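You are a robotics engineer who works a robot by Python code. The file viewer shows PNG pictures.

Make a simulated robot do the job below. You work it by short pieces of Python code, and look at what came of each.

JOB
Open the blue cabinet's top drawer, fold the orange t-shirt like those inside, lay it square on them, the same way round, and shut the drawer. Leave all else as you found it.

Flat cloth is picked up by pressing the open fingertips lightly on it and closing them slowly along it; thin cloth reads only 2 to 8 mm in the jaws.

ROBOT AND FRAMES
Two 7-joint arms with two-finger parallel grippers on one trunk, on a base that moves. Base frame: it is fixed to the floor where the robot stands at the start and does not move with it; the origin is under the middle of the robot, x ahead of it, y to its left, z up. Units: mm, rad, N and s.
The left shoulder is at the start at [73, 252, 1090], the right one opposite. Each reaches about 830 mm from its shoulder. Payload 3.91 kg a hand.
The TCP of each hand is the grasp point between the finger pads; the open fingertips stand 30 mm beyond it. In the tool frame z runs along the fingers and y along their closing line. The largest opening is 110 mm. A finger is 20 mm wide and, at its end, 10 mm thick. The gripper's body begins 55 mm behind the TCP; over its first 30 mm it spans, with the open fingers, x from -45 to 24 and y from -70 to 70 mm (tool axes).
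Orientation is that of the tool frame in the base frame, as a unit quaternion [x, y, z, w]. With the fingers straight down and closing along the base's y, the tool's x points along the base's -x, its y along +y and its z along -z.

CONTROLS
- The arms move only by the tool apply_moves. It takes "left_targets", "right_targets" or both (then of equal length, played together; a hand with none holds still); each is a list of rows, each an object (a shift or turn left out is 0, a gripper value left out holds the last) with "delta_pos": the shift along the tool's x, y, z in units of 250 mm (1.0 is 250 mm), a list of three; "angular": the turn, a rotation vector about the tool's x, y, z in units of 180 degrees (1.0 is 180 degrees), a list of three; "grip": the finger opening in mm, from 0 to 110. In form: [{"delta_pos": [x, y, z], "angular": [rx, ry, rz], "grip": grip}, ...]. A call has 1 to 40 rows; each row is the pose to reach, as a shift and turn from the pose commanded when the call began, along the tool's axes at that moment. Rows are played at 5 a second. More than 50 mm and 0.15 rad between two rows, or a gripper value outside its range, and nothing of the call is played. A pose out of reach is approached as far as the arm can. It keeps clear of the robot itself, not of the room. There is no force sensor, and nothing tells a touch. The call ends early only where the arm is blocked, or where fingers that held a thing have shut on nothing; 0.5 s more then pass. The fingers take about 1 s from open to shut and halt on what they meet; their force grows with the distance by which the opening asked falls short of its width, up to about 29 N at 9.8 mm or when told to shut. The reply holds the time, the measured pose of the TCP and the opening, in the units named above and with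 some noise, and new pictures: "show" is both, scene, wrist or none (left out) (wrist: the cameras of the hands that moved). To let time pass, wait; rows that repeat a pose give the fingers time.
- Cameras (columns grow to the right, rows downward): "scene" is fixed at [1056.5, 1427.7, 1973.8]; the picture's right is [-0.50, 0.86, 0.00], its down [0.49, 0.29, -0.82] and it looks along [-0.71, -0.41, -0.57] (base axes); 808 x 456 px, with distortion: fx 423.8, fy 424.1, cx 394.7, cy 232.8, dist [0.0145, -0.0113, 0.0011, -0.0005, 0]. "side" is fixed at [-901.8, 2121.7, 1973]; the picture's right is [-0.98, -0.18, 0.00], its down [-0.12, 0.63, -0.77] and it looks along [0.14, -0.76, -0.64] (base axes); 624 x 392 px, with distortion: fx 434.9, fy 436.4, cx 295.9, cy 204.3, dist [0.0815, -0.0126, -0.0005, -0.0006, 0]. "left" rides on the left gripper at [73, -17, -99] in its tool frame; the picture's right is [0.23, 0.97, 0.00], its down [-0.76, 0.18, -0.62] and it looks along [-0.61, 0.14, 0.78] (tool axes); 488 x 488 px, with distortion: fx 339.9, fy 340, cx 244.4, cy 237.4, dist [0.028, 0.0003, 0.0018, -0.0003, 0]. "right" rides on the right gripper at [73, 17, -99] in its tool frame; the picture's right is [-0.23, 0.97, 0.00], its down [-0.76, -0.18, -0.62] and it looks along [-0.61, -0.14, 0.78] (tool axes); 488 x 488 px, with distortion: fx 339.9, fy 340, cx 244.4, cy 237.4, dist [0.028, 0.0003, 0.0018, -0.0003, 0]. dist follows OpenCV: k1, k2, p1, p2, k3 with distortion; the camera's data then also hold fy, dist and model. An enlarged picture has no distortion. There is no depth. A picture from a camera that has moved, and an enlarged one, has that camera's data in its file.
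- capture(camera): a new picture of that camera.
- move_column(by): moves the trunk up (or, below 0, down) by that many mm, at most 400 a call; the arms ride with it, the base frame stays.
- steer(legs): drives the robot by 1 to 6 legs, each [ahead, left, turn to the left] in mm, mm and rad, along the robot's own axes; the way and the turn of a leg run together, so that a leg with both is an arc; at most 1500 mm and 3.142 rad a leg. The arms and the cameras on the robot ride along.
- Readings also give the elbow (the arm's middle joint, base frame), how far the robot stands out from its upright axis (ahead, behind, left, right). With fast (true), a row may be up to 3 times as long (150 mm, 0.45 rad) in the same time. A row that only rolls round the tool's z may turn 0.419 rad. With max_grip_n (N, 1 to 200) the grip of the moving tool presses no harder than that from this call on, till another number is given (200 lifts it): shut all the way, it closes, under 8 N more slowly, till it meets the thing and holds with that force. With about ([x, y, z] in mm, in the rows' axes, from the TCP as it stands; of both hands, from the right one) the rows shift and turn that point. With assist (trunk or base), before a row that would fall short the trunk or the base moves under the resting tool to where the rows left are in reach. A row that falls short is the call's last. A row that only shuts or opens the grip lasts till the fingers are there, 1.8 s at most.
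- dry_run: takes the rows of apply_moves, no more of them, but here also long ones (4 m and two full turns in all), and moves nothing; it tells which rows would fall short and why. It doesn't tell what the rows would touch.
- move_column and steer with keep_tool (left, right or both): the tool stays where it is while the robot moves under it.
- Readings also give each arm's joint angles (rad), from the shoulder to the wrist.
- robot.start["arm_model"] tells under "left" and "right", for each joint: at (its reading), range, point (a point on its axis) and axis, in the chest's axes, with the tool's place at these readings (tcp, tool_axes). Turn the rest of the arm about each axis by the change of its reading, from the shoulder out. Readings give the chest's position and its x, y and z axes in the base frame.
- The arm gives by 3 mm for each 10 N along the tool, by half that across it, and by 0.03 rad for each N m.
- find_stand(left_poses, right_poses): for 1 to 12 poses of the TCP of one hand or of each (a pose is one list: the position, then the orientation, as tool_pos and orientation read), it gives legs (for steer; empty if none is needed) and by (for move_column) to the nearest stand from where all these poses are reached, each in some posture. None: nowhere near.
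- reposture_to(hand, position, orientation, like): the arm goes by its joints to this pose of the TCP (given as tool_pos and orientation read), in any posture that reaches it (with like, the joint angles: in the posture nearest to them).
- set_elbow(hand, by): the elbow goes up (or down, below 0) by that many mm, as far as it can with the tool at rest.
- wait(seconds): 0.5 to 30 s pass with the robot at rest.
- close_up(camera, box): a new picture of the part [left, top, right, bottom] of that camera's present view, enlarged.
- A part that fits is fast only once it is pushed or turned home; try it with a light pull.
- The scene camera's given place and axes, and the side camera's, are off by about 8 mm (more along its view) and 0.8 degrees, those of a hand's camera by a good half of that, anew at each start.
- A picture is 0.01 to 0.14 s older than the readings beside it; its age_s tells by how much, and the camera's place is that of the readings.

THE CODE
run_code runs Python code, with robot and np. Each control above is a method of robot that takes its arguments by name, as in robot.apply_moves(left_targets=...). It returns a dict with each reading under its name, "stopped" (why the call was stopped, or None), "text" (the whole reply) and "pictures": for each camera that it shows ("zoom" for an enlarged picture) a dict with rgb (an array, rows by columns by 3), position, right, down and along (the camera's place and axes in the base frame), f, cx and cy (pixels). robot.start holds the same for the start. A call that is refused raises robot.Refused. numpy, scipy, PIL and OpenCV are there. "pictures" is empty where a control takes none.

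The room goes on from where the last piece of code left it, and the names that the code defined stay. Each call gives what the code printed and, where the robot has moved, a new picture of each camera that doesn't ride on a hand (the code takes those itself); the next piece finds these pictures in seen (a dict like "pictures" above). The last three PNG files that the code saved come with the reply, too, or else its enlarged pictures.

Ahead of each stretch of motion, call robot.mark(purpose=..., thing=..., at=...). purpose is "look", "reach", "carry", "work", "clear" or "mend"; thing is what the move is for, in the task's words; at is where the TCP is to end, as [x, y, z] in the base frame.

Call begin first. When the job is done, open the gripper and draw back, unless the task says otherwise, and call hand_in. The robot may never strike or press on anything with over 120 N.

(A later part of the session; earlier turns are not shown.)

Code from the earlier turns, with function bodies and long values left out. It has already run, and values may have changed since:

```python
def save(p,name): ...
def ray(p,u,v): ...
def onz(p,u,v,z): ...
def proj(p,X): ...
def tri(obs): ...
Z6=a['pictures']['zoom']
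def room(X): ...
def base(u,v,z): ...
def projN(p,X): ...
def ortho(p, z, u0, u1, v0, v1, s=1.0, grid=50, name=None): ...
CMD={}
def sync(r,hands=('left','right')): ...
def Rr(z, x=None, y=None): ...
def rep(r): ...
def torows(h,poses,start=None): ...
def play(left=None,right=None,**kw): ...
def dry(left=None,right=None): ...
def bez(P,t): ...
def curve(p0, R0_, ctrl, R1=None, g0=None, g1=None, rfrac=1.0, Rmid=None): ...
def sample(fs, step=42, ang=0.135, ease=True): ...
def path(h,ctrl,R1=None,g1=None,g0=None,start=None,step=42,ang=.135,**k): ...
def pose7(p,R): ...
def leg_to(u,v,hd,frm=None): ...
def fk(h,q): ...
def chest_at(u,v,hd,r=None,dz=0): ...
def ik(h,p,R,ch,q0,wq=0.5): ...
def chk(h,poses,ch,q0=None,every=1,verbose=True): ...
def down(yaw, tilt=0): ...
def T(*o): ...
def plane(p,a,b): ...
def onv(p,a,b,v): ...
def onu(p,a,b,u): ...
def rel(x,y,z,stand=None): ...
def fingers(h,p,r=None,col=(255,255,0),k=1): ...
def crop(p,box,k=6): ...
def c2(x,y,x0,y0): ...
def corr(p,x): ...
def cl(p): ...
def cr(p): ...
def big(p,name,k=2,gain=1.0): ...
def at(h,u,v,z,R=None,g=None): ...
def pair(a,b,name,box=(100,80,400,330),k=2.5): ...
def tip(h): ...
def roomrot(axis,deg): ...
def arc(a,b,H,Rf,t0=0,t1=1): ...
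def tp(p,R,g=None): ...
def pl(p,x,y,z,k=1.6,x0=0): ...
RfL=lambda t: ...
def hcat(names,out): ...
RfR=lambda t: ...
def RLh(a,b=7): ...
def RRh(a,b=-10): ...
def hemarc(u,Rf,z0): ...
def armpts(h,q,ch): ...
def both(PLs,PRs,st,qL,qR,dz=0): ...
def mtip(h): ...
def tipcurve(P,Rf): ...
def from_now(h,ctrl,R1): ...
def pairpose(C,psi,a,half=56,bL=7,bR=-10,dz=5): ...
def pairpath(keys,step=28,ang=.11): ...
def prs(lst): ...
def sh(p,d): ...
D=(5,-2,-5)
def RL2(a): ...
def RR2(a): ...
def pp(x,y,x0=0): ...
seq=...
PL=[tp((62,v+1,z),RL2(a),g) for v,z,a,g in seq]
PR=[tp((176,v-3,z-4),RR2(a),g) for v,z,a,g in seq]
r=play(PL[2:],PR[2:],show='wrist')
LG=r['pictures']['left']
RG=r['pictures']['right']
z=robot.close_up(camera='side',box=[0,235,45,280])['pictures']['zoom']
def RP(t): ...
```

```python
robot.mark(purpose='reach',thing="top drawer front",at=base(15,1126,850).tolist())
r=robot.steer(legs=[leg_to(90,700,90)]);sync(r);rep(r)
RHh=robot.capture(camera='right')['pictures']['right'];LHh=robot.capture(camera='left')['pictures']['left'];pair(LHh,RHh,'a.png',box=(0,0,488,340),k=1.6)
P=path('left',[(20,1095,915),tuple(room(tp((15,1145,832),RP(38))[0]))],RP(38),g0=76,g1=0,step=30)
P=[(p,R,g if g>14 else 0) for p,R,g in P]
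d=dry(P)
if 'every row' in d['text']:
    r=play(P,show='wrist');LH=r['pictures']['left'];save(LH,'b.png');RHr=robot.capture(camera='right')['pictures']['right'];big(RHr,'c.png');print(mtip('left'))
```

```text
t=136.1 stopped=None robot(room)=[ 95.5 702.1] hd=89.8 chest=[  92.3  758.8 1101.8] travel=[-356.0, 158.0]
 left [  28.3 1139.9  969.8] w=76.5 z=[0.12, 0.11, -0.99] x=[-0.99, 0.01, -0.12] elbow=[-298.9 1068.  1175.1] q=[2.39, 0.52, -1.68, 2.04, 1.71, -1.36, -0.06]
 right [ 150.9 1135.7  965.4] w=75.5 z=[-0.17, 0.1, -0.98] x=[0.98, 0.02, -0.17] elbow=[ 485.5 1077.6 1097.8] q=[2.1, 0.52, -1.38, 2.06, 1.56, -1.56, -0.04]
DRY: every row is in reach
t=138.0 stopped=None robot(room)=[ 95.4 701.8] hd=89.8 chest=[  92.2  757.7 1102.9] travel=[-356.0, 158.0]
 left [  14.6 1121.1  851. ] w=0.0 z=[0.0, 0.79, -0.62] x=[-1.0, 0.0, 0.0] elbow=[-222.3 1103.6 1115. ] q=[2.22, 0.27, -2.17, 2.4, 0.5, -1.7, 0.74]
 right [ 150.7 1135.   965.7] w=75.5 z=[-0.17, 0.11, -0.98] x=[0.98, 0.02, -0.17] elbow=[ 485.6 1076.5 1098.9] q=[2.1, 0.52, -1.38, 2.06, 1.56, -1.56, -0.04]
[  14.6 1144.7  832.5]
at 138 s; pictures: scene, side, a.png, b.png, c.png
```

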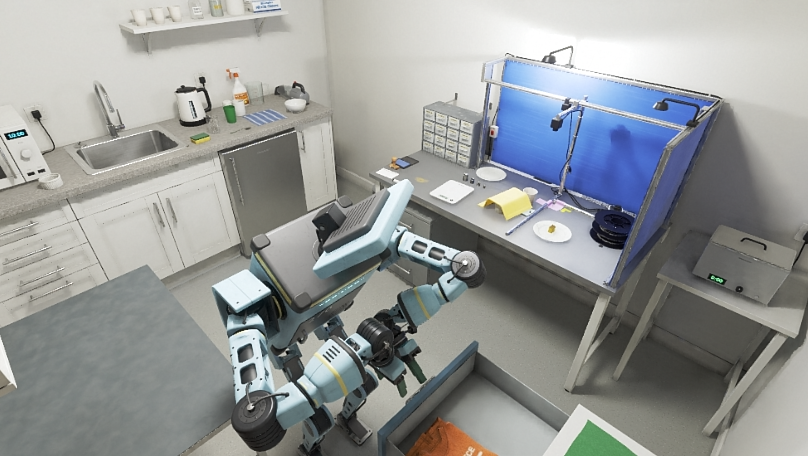

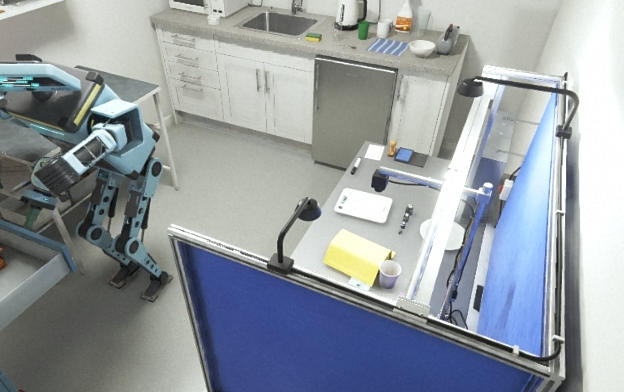

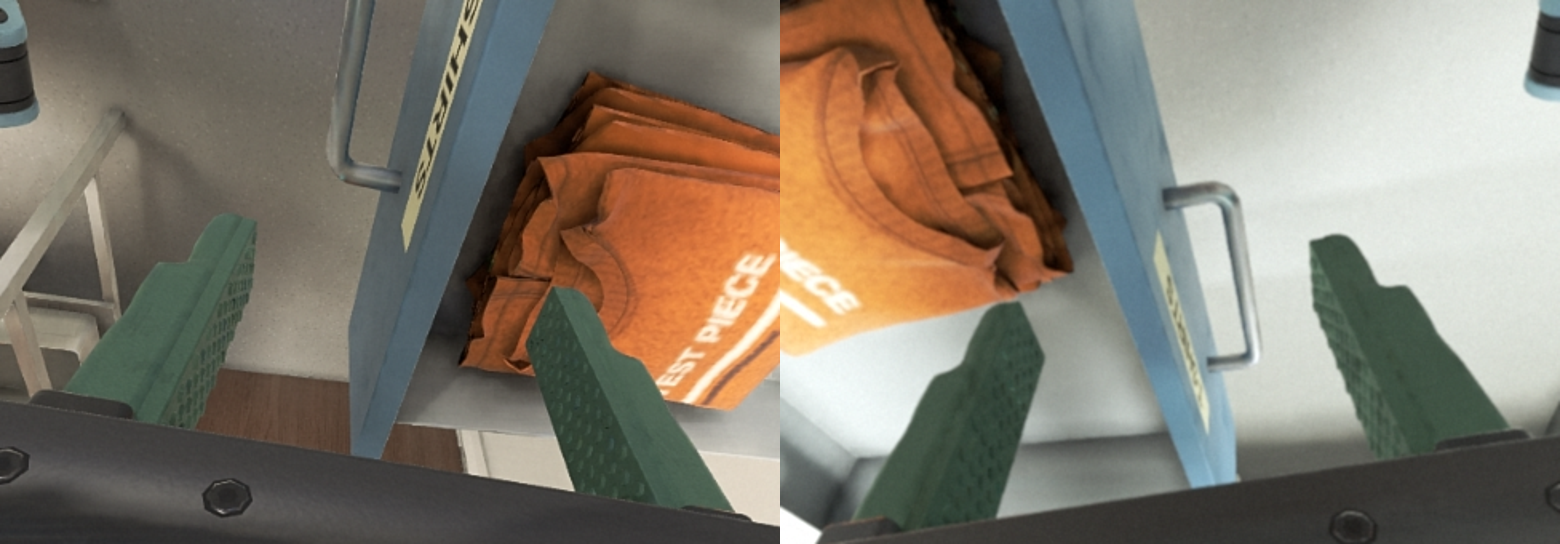

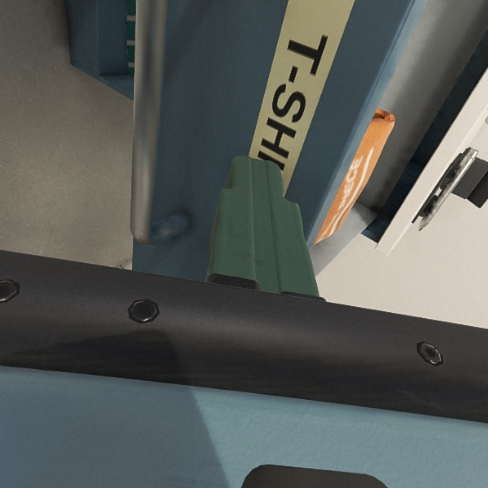

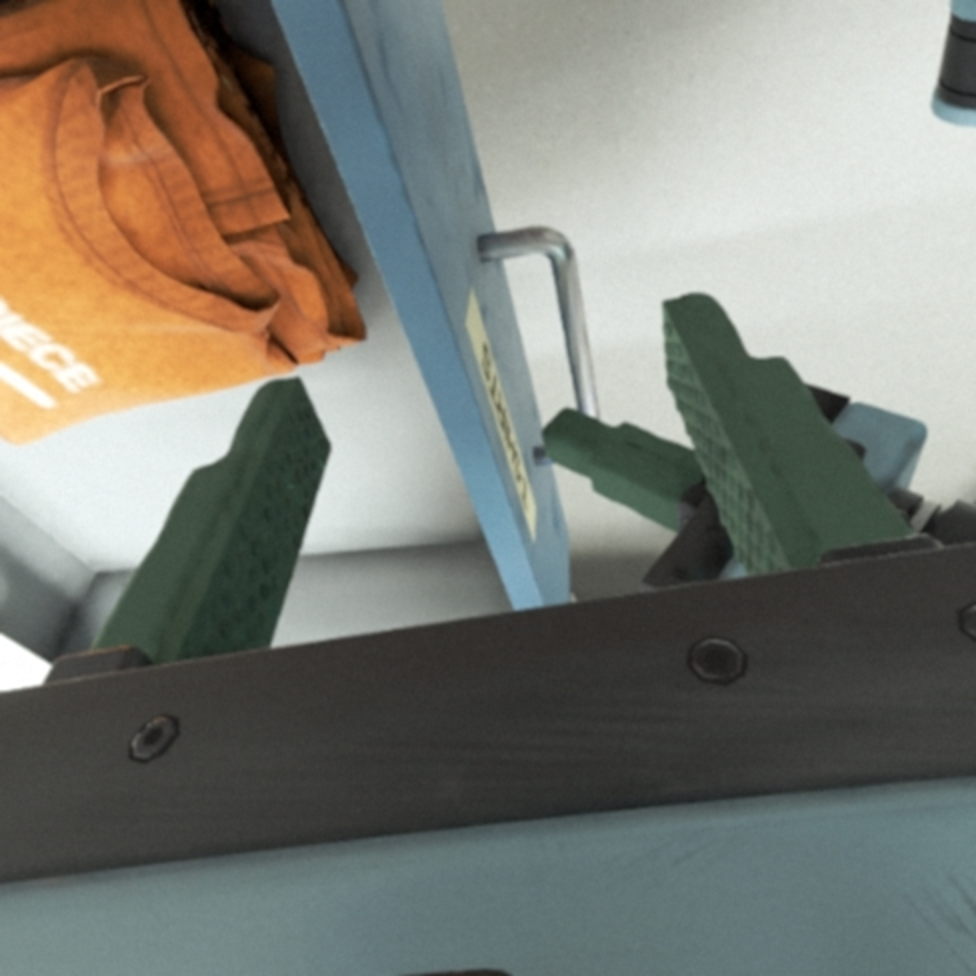

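```python
robot.mark(purpose='work',thing="top drawer, push shut",at=base(15,1495,850).tolist())
steps=np.array([8,8,10,14,18]+[22]*11+[18,14,10,7,4],float);vs=1145+np.cumsum(steps)/steps.sum()*(1498-1145)
P=[tp((15,v,832),RP(38)) for v in vs]
d=dry(P)
if 'every row' in d['text']:
    r=play(P,show='wrist');LI=r['pictures']['left'];big(LI,'a.png');print(mtip('left'))
    z=robot.close_up(camera='side',box=[0,270,60,392])['pictures']['zoom'];save(z,'b.png')
    z=robot.close_up(camera='scene',box=[510,390,640,456])['pictures']['zoom'];save(z,'c.png')
```

```text
DRY: every row is in reach
t=142.6 stopped=None robot(room)=[ 95.4 701.8] hd=89.8 chest=[  92.3  757.9 1102. ] travel=[-356.0, 158.0]
 left [  15.1 1473.3  850.8] w=0.0 z=[-0.0, 0.78, -0.62] x=[-1.0, 0.0, 0.0] elbow=[-169.3 1110.3 1093.1] q=[2.15, 0.11, -2.16, 1.02, 0.89, -0.71, -0.06]
 right [ 150.8 1134.8  965.7] w=75.5 z=[-0.17, 0.11, -0.98] x=[0.98, 0.02, -0.17] elbow=[ 485.5 1077.6 1097.9] q=[2.1, 0.52, -1.38, 2.06, 1.56, -1.56, -0.04]
[  15.1 1496.8  832.2]
at 143 s; pictures: scene, side, a.png, b.png, c.png
```

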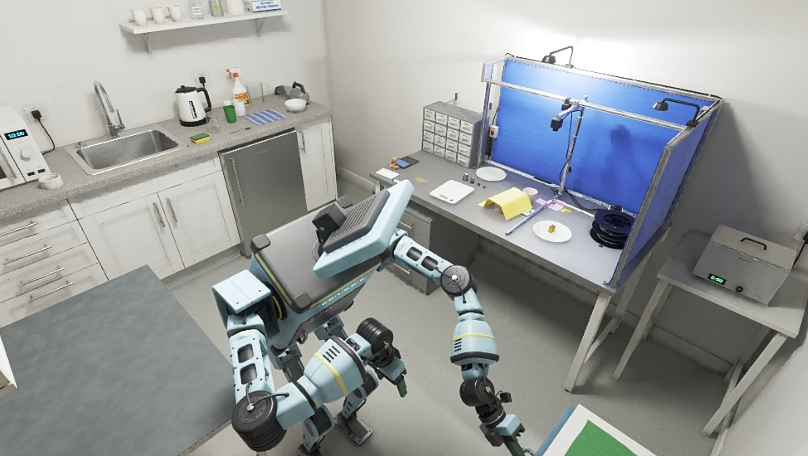

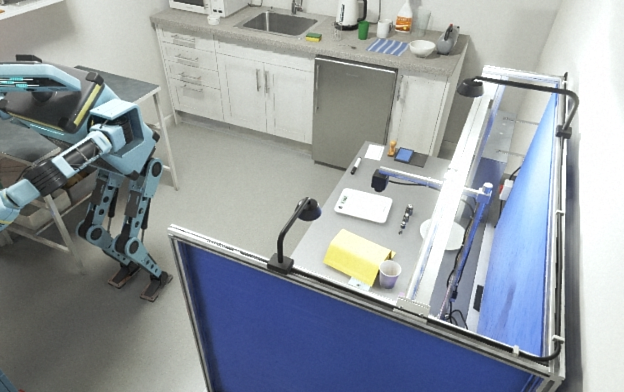

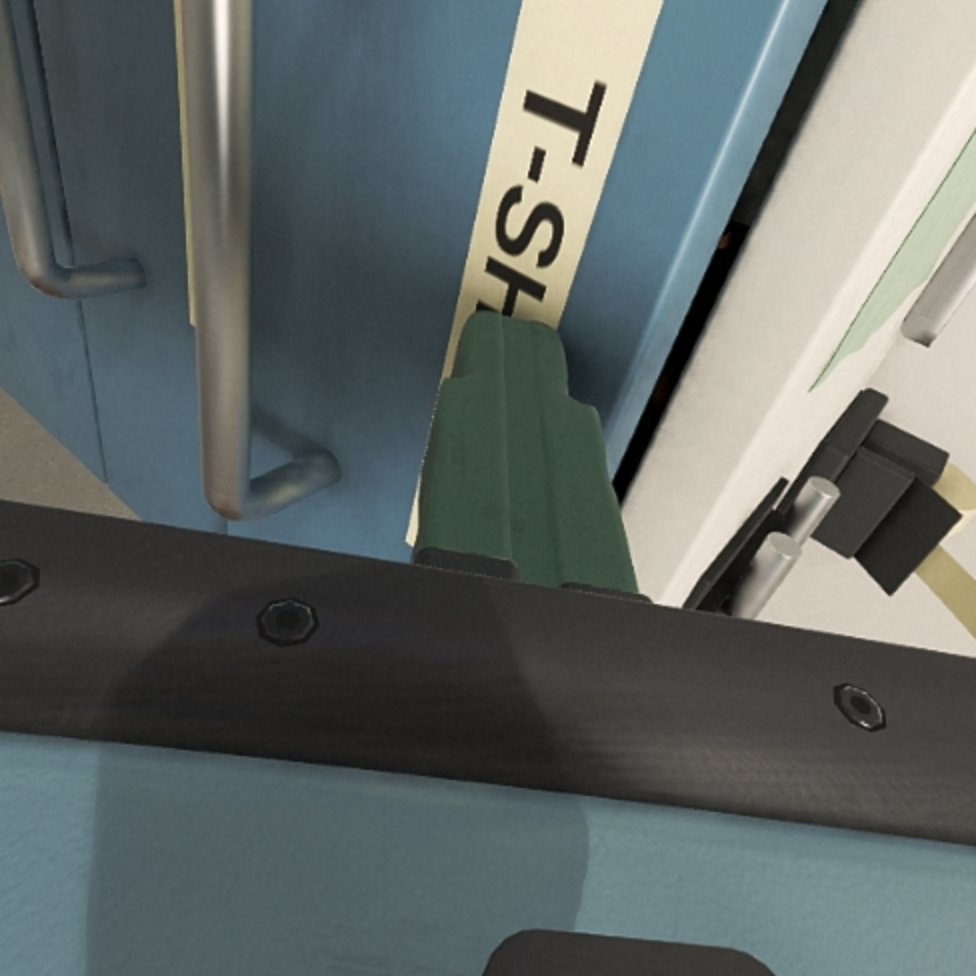

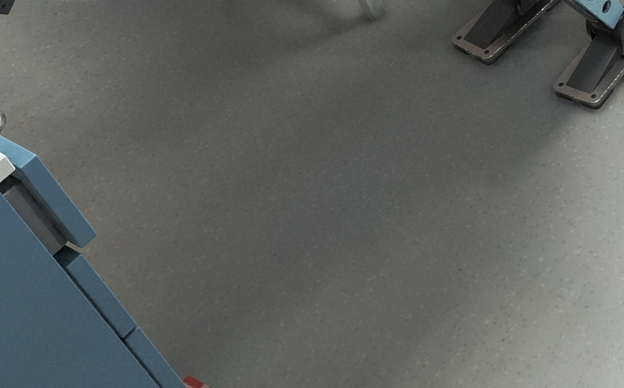

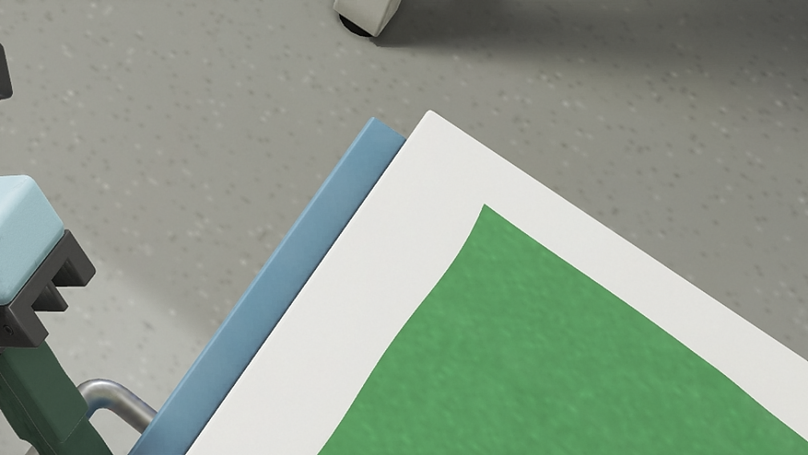

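```python
gap=room(onz(Z6,125,412,790))[1]-room(onz(z,92,381,790))[1];print('gap',gap,room(onz(z,373,118,866)))
gap=float(np.clip(gap,15,26))
vs=1498+(gap+3)*np.array([.25,.5,.7,.85,1])
r=play([tp((15,v,832),RP(38)) for v in vs],show='wrist');print(vs[-1],mtip('left'))
z=robot.close_up(camera='side',box=[0,270,60,392])['pictures']['zoom'];save(z,'b.png')
z=robot.close_up(camera='scene',box=[510,390,640,456])['pictures']['zoom'];save(z,'c.png')
```

```text
gap 18.010787003578344 [-211.7 1496.   866. ]
t=143.9 stopped=None robot(room)=[ 95.4 701.8] hd=89.8 chest=[  92.1  757.7 1102. ] travel=[-356.0, 158.0]
 left [  15.  1493.1  850.8] w=0.0 z=[-0.0, 0.78, -0.62] x=[-1.0, 0.0, 0.0] elbow=[-151.7 1109.8 1080.1] q=[2.11, 0.06, -2.14, 0.86, 0.98, -0.66, -0.2]
 right [ 150.7 1134.7  965.8] w=75.5 z=[-0.17, 0.11, -0.98] x=[0.98, 0.02, -0.17] elbow=[ 485.5 1077.6 1097.9] q=[2.1, 0.52, -1.38, 2.06, 1.56, -1.56, -0.04]
1519.0107870035783 [  15.  1516.6  832.2]
at 144 s; pictures: scene, side, b.png, c.png
```

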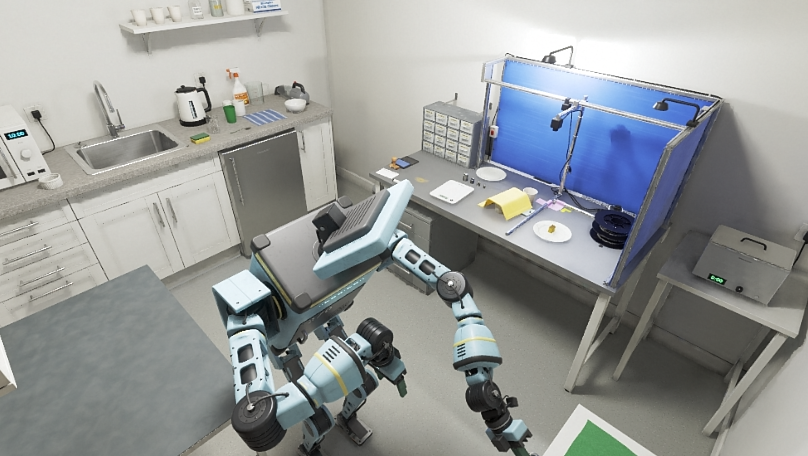

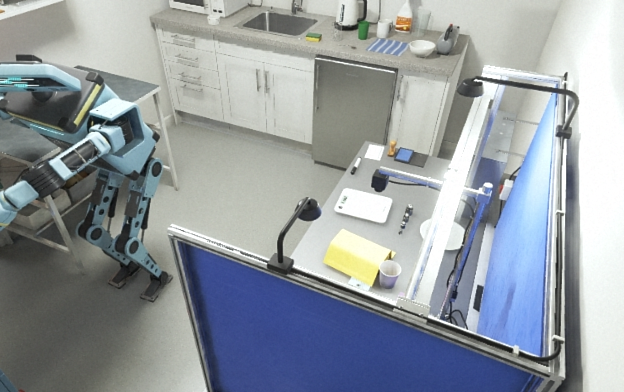

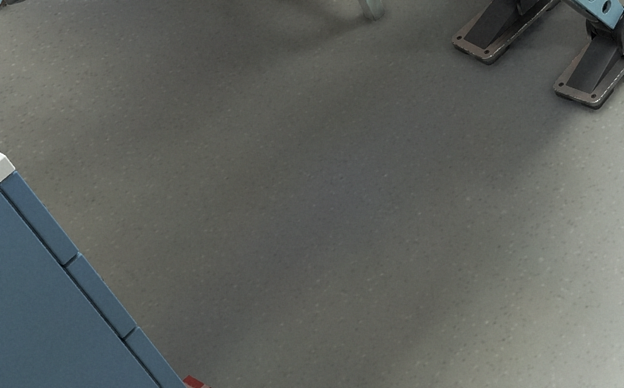

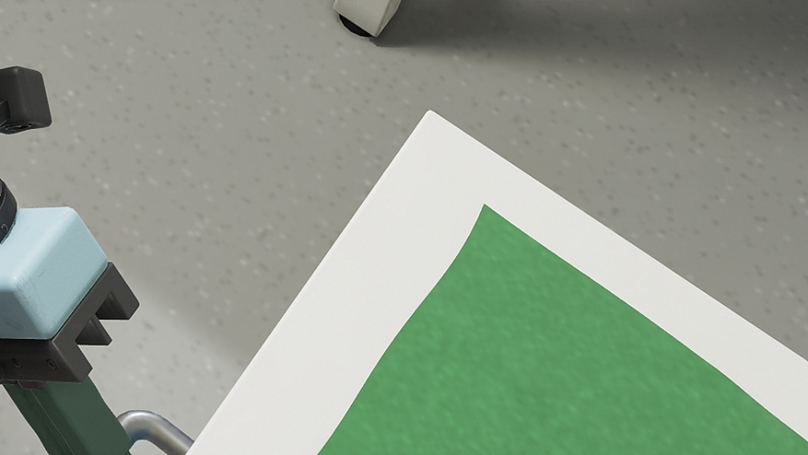

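```python
robot.mark(purpose='clear',thing="top drawer front",at=base(-90,1250,930).tolist())
P=path('left',[(15,1420,880),(-90,1250,930)],RP(50),step=38)
P=[(p,R,0 if i<2 else min(100,25*(i-1))) for i,(p,R,g) in enumerate(P)]
d=dry(P)
if 'every row' in d['text']:
    r=play(P,show='wrist');big(r['pictures']['left'],'a.png')
    z=robot.close_up(camera='side',box=[0,270,60,392])['pictures']['zoom'];save(z,'b.png')
    z=robot.close_up(camera='scene',box=[510,390,640,456])['pictures']['zoom'];save(z,'c.png')
```

```text
DRY: every row is in reach
t=146.0 stopped=None robot(room)=[ 95.4 701.8] hd=89.8 chest=[  92.3  758.  1102.2] travel=[-356.0, 158.0]
 left [ -90.4 1248.7  929.9] w=100.2 z=[0.0, 0.65, -0.76] x=[-1.0, 0.0, -0.0] elbow=[-359.  1025.5 1191. ] q=[2.54, 0.72, -2.14, 2.15, 0.94, -1.11, 0.08]
 right [ 150.8 1135.   965.7] w=75.5 z=[-0.18, 0.1, -0.98] x=[0.98, 0.02, -0.18] elbow=[ 485.5 1077.6 1097.9] q=[2.1, 0.52, -1.38, 2.06, 1.56, -1.56, -0.04]
at 146 s; pictures: scene, side, a.png, b.png, c.png
```

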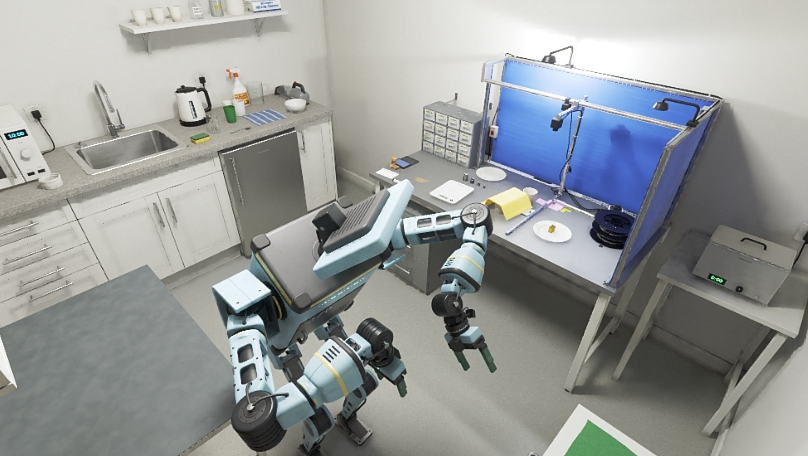

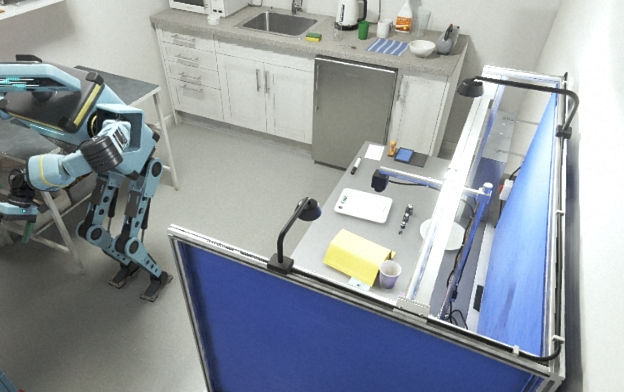

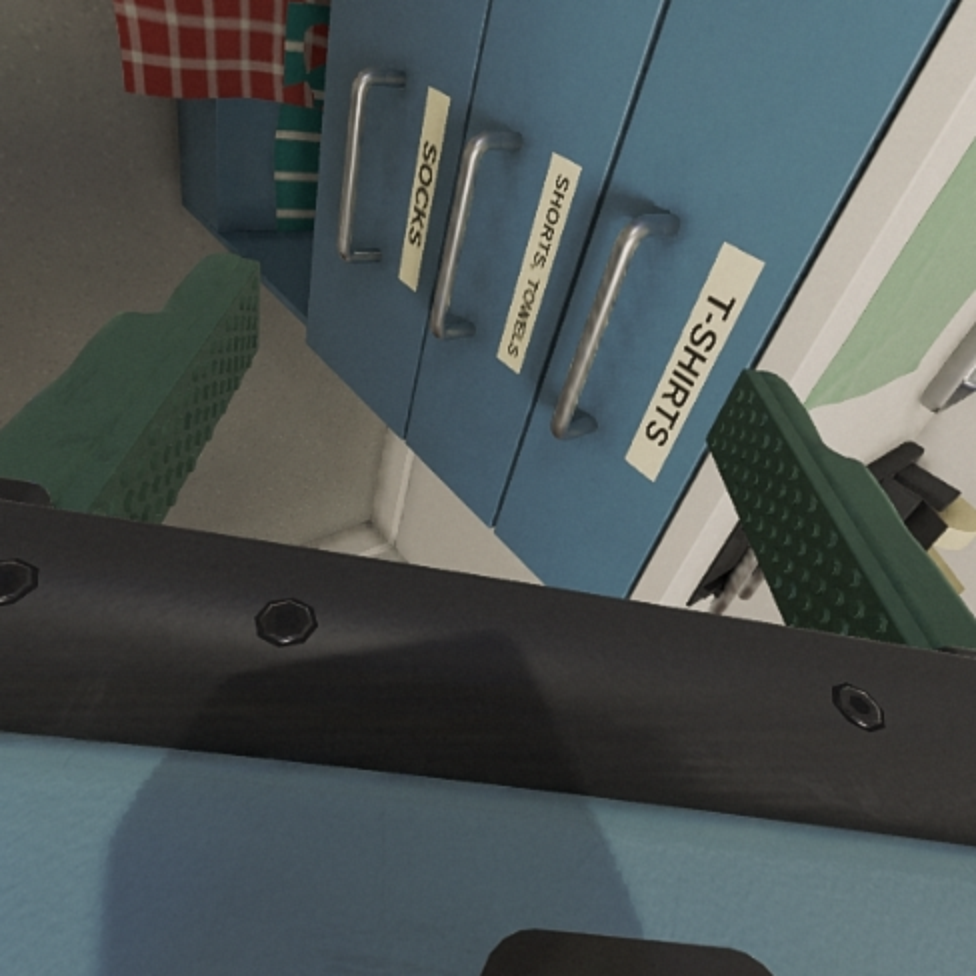

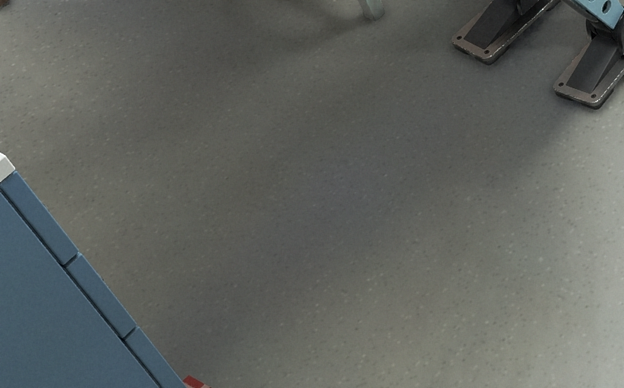

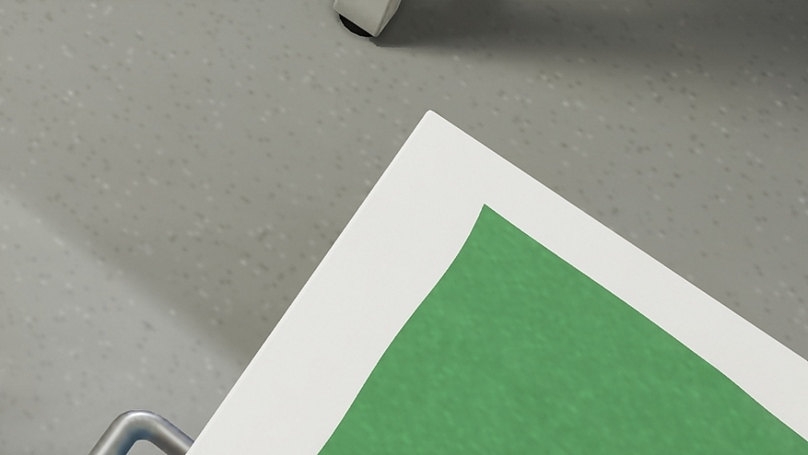

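Request:
hand_in()

```text
Handed in.
```

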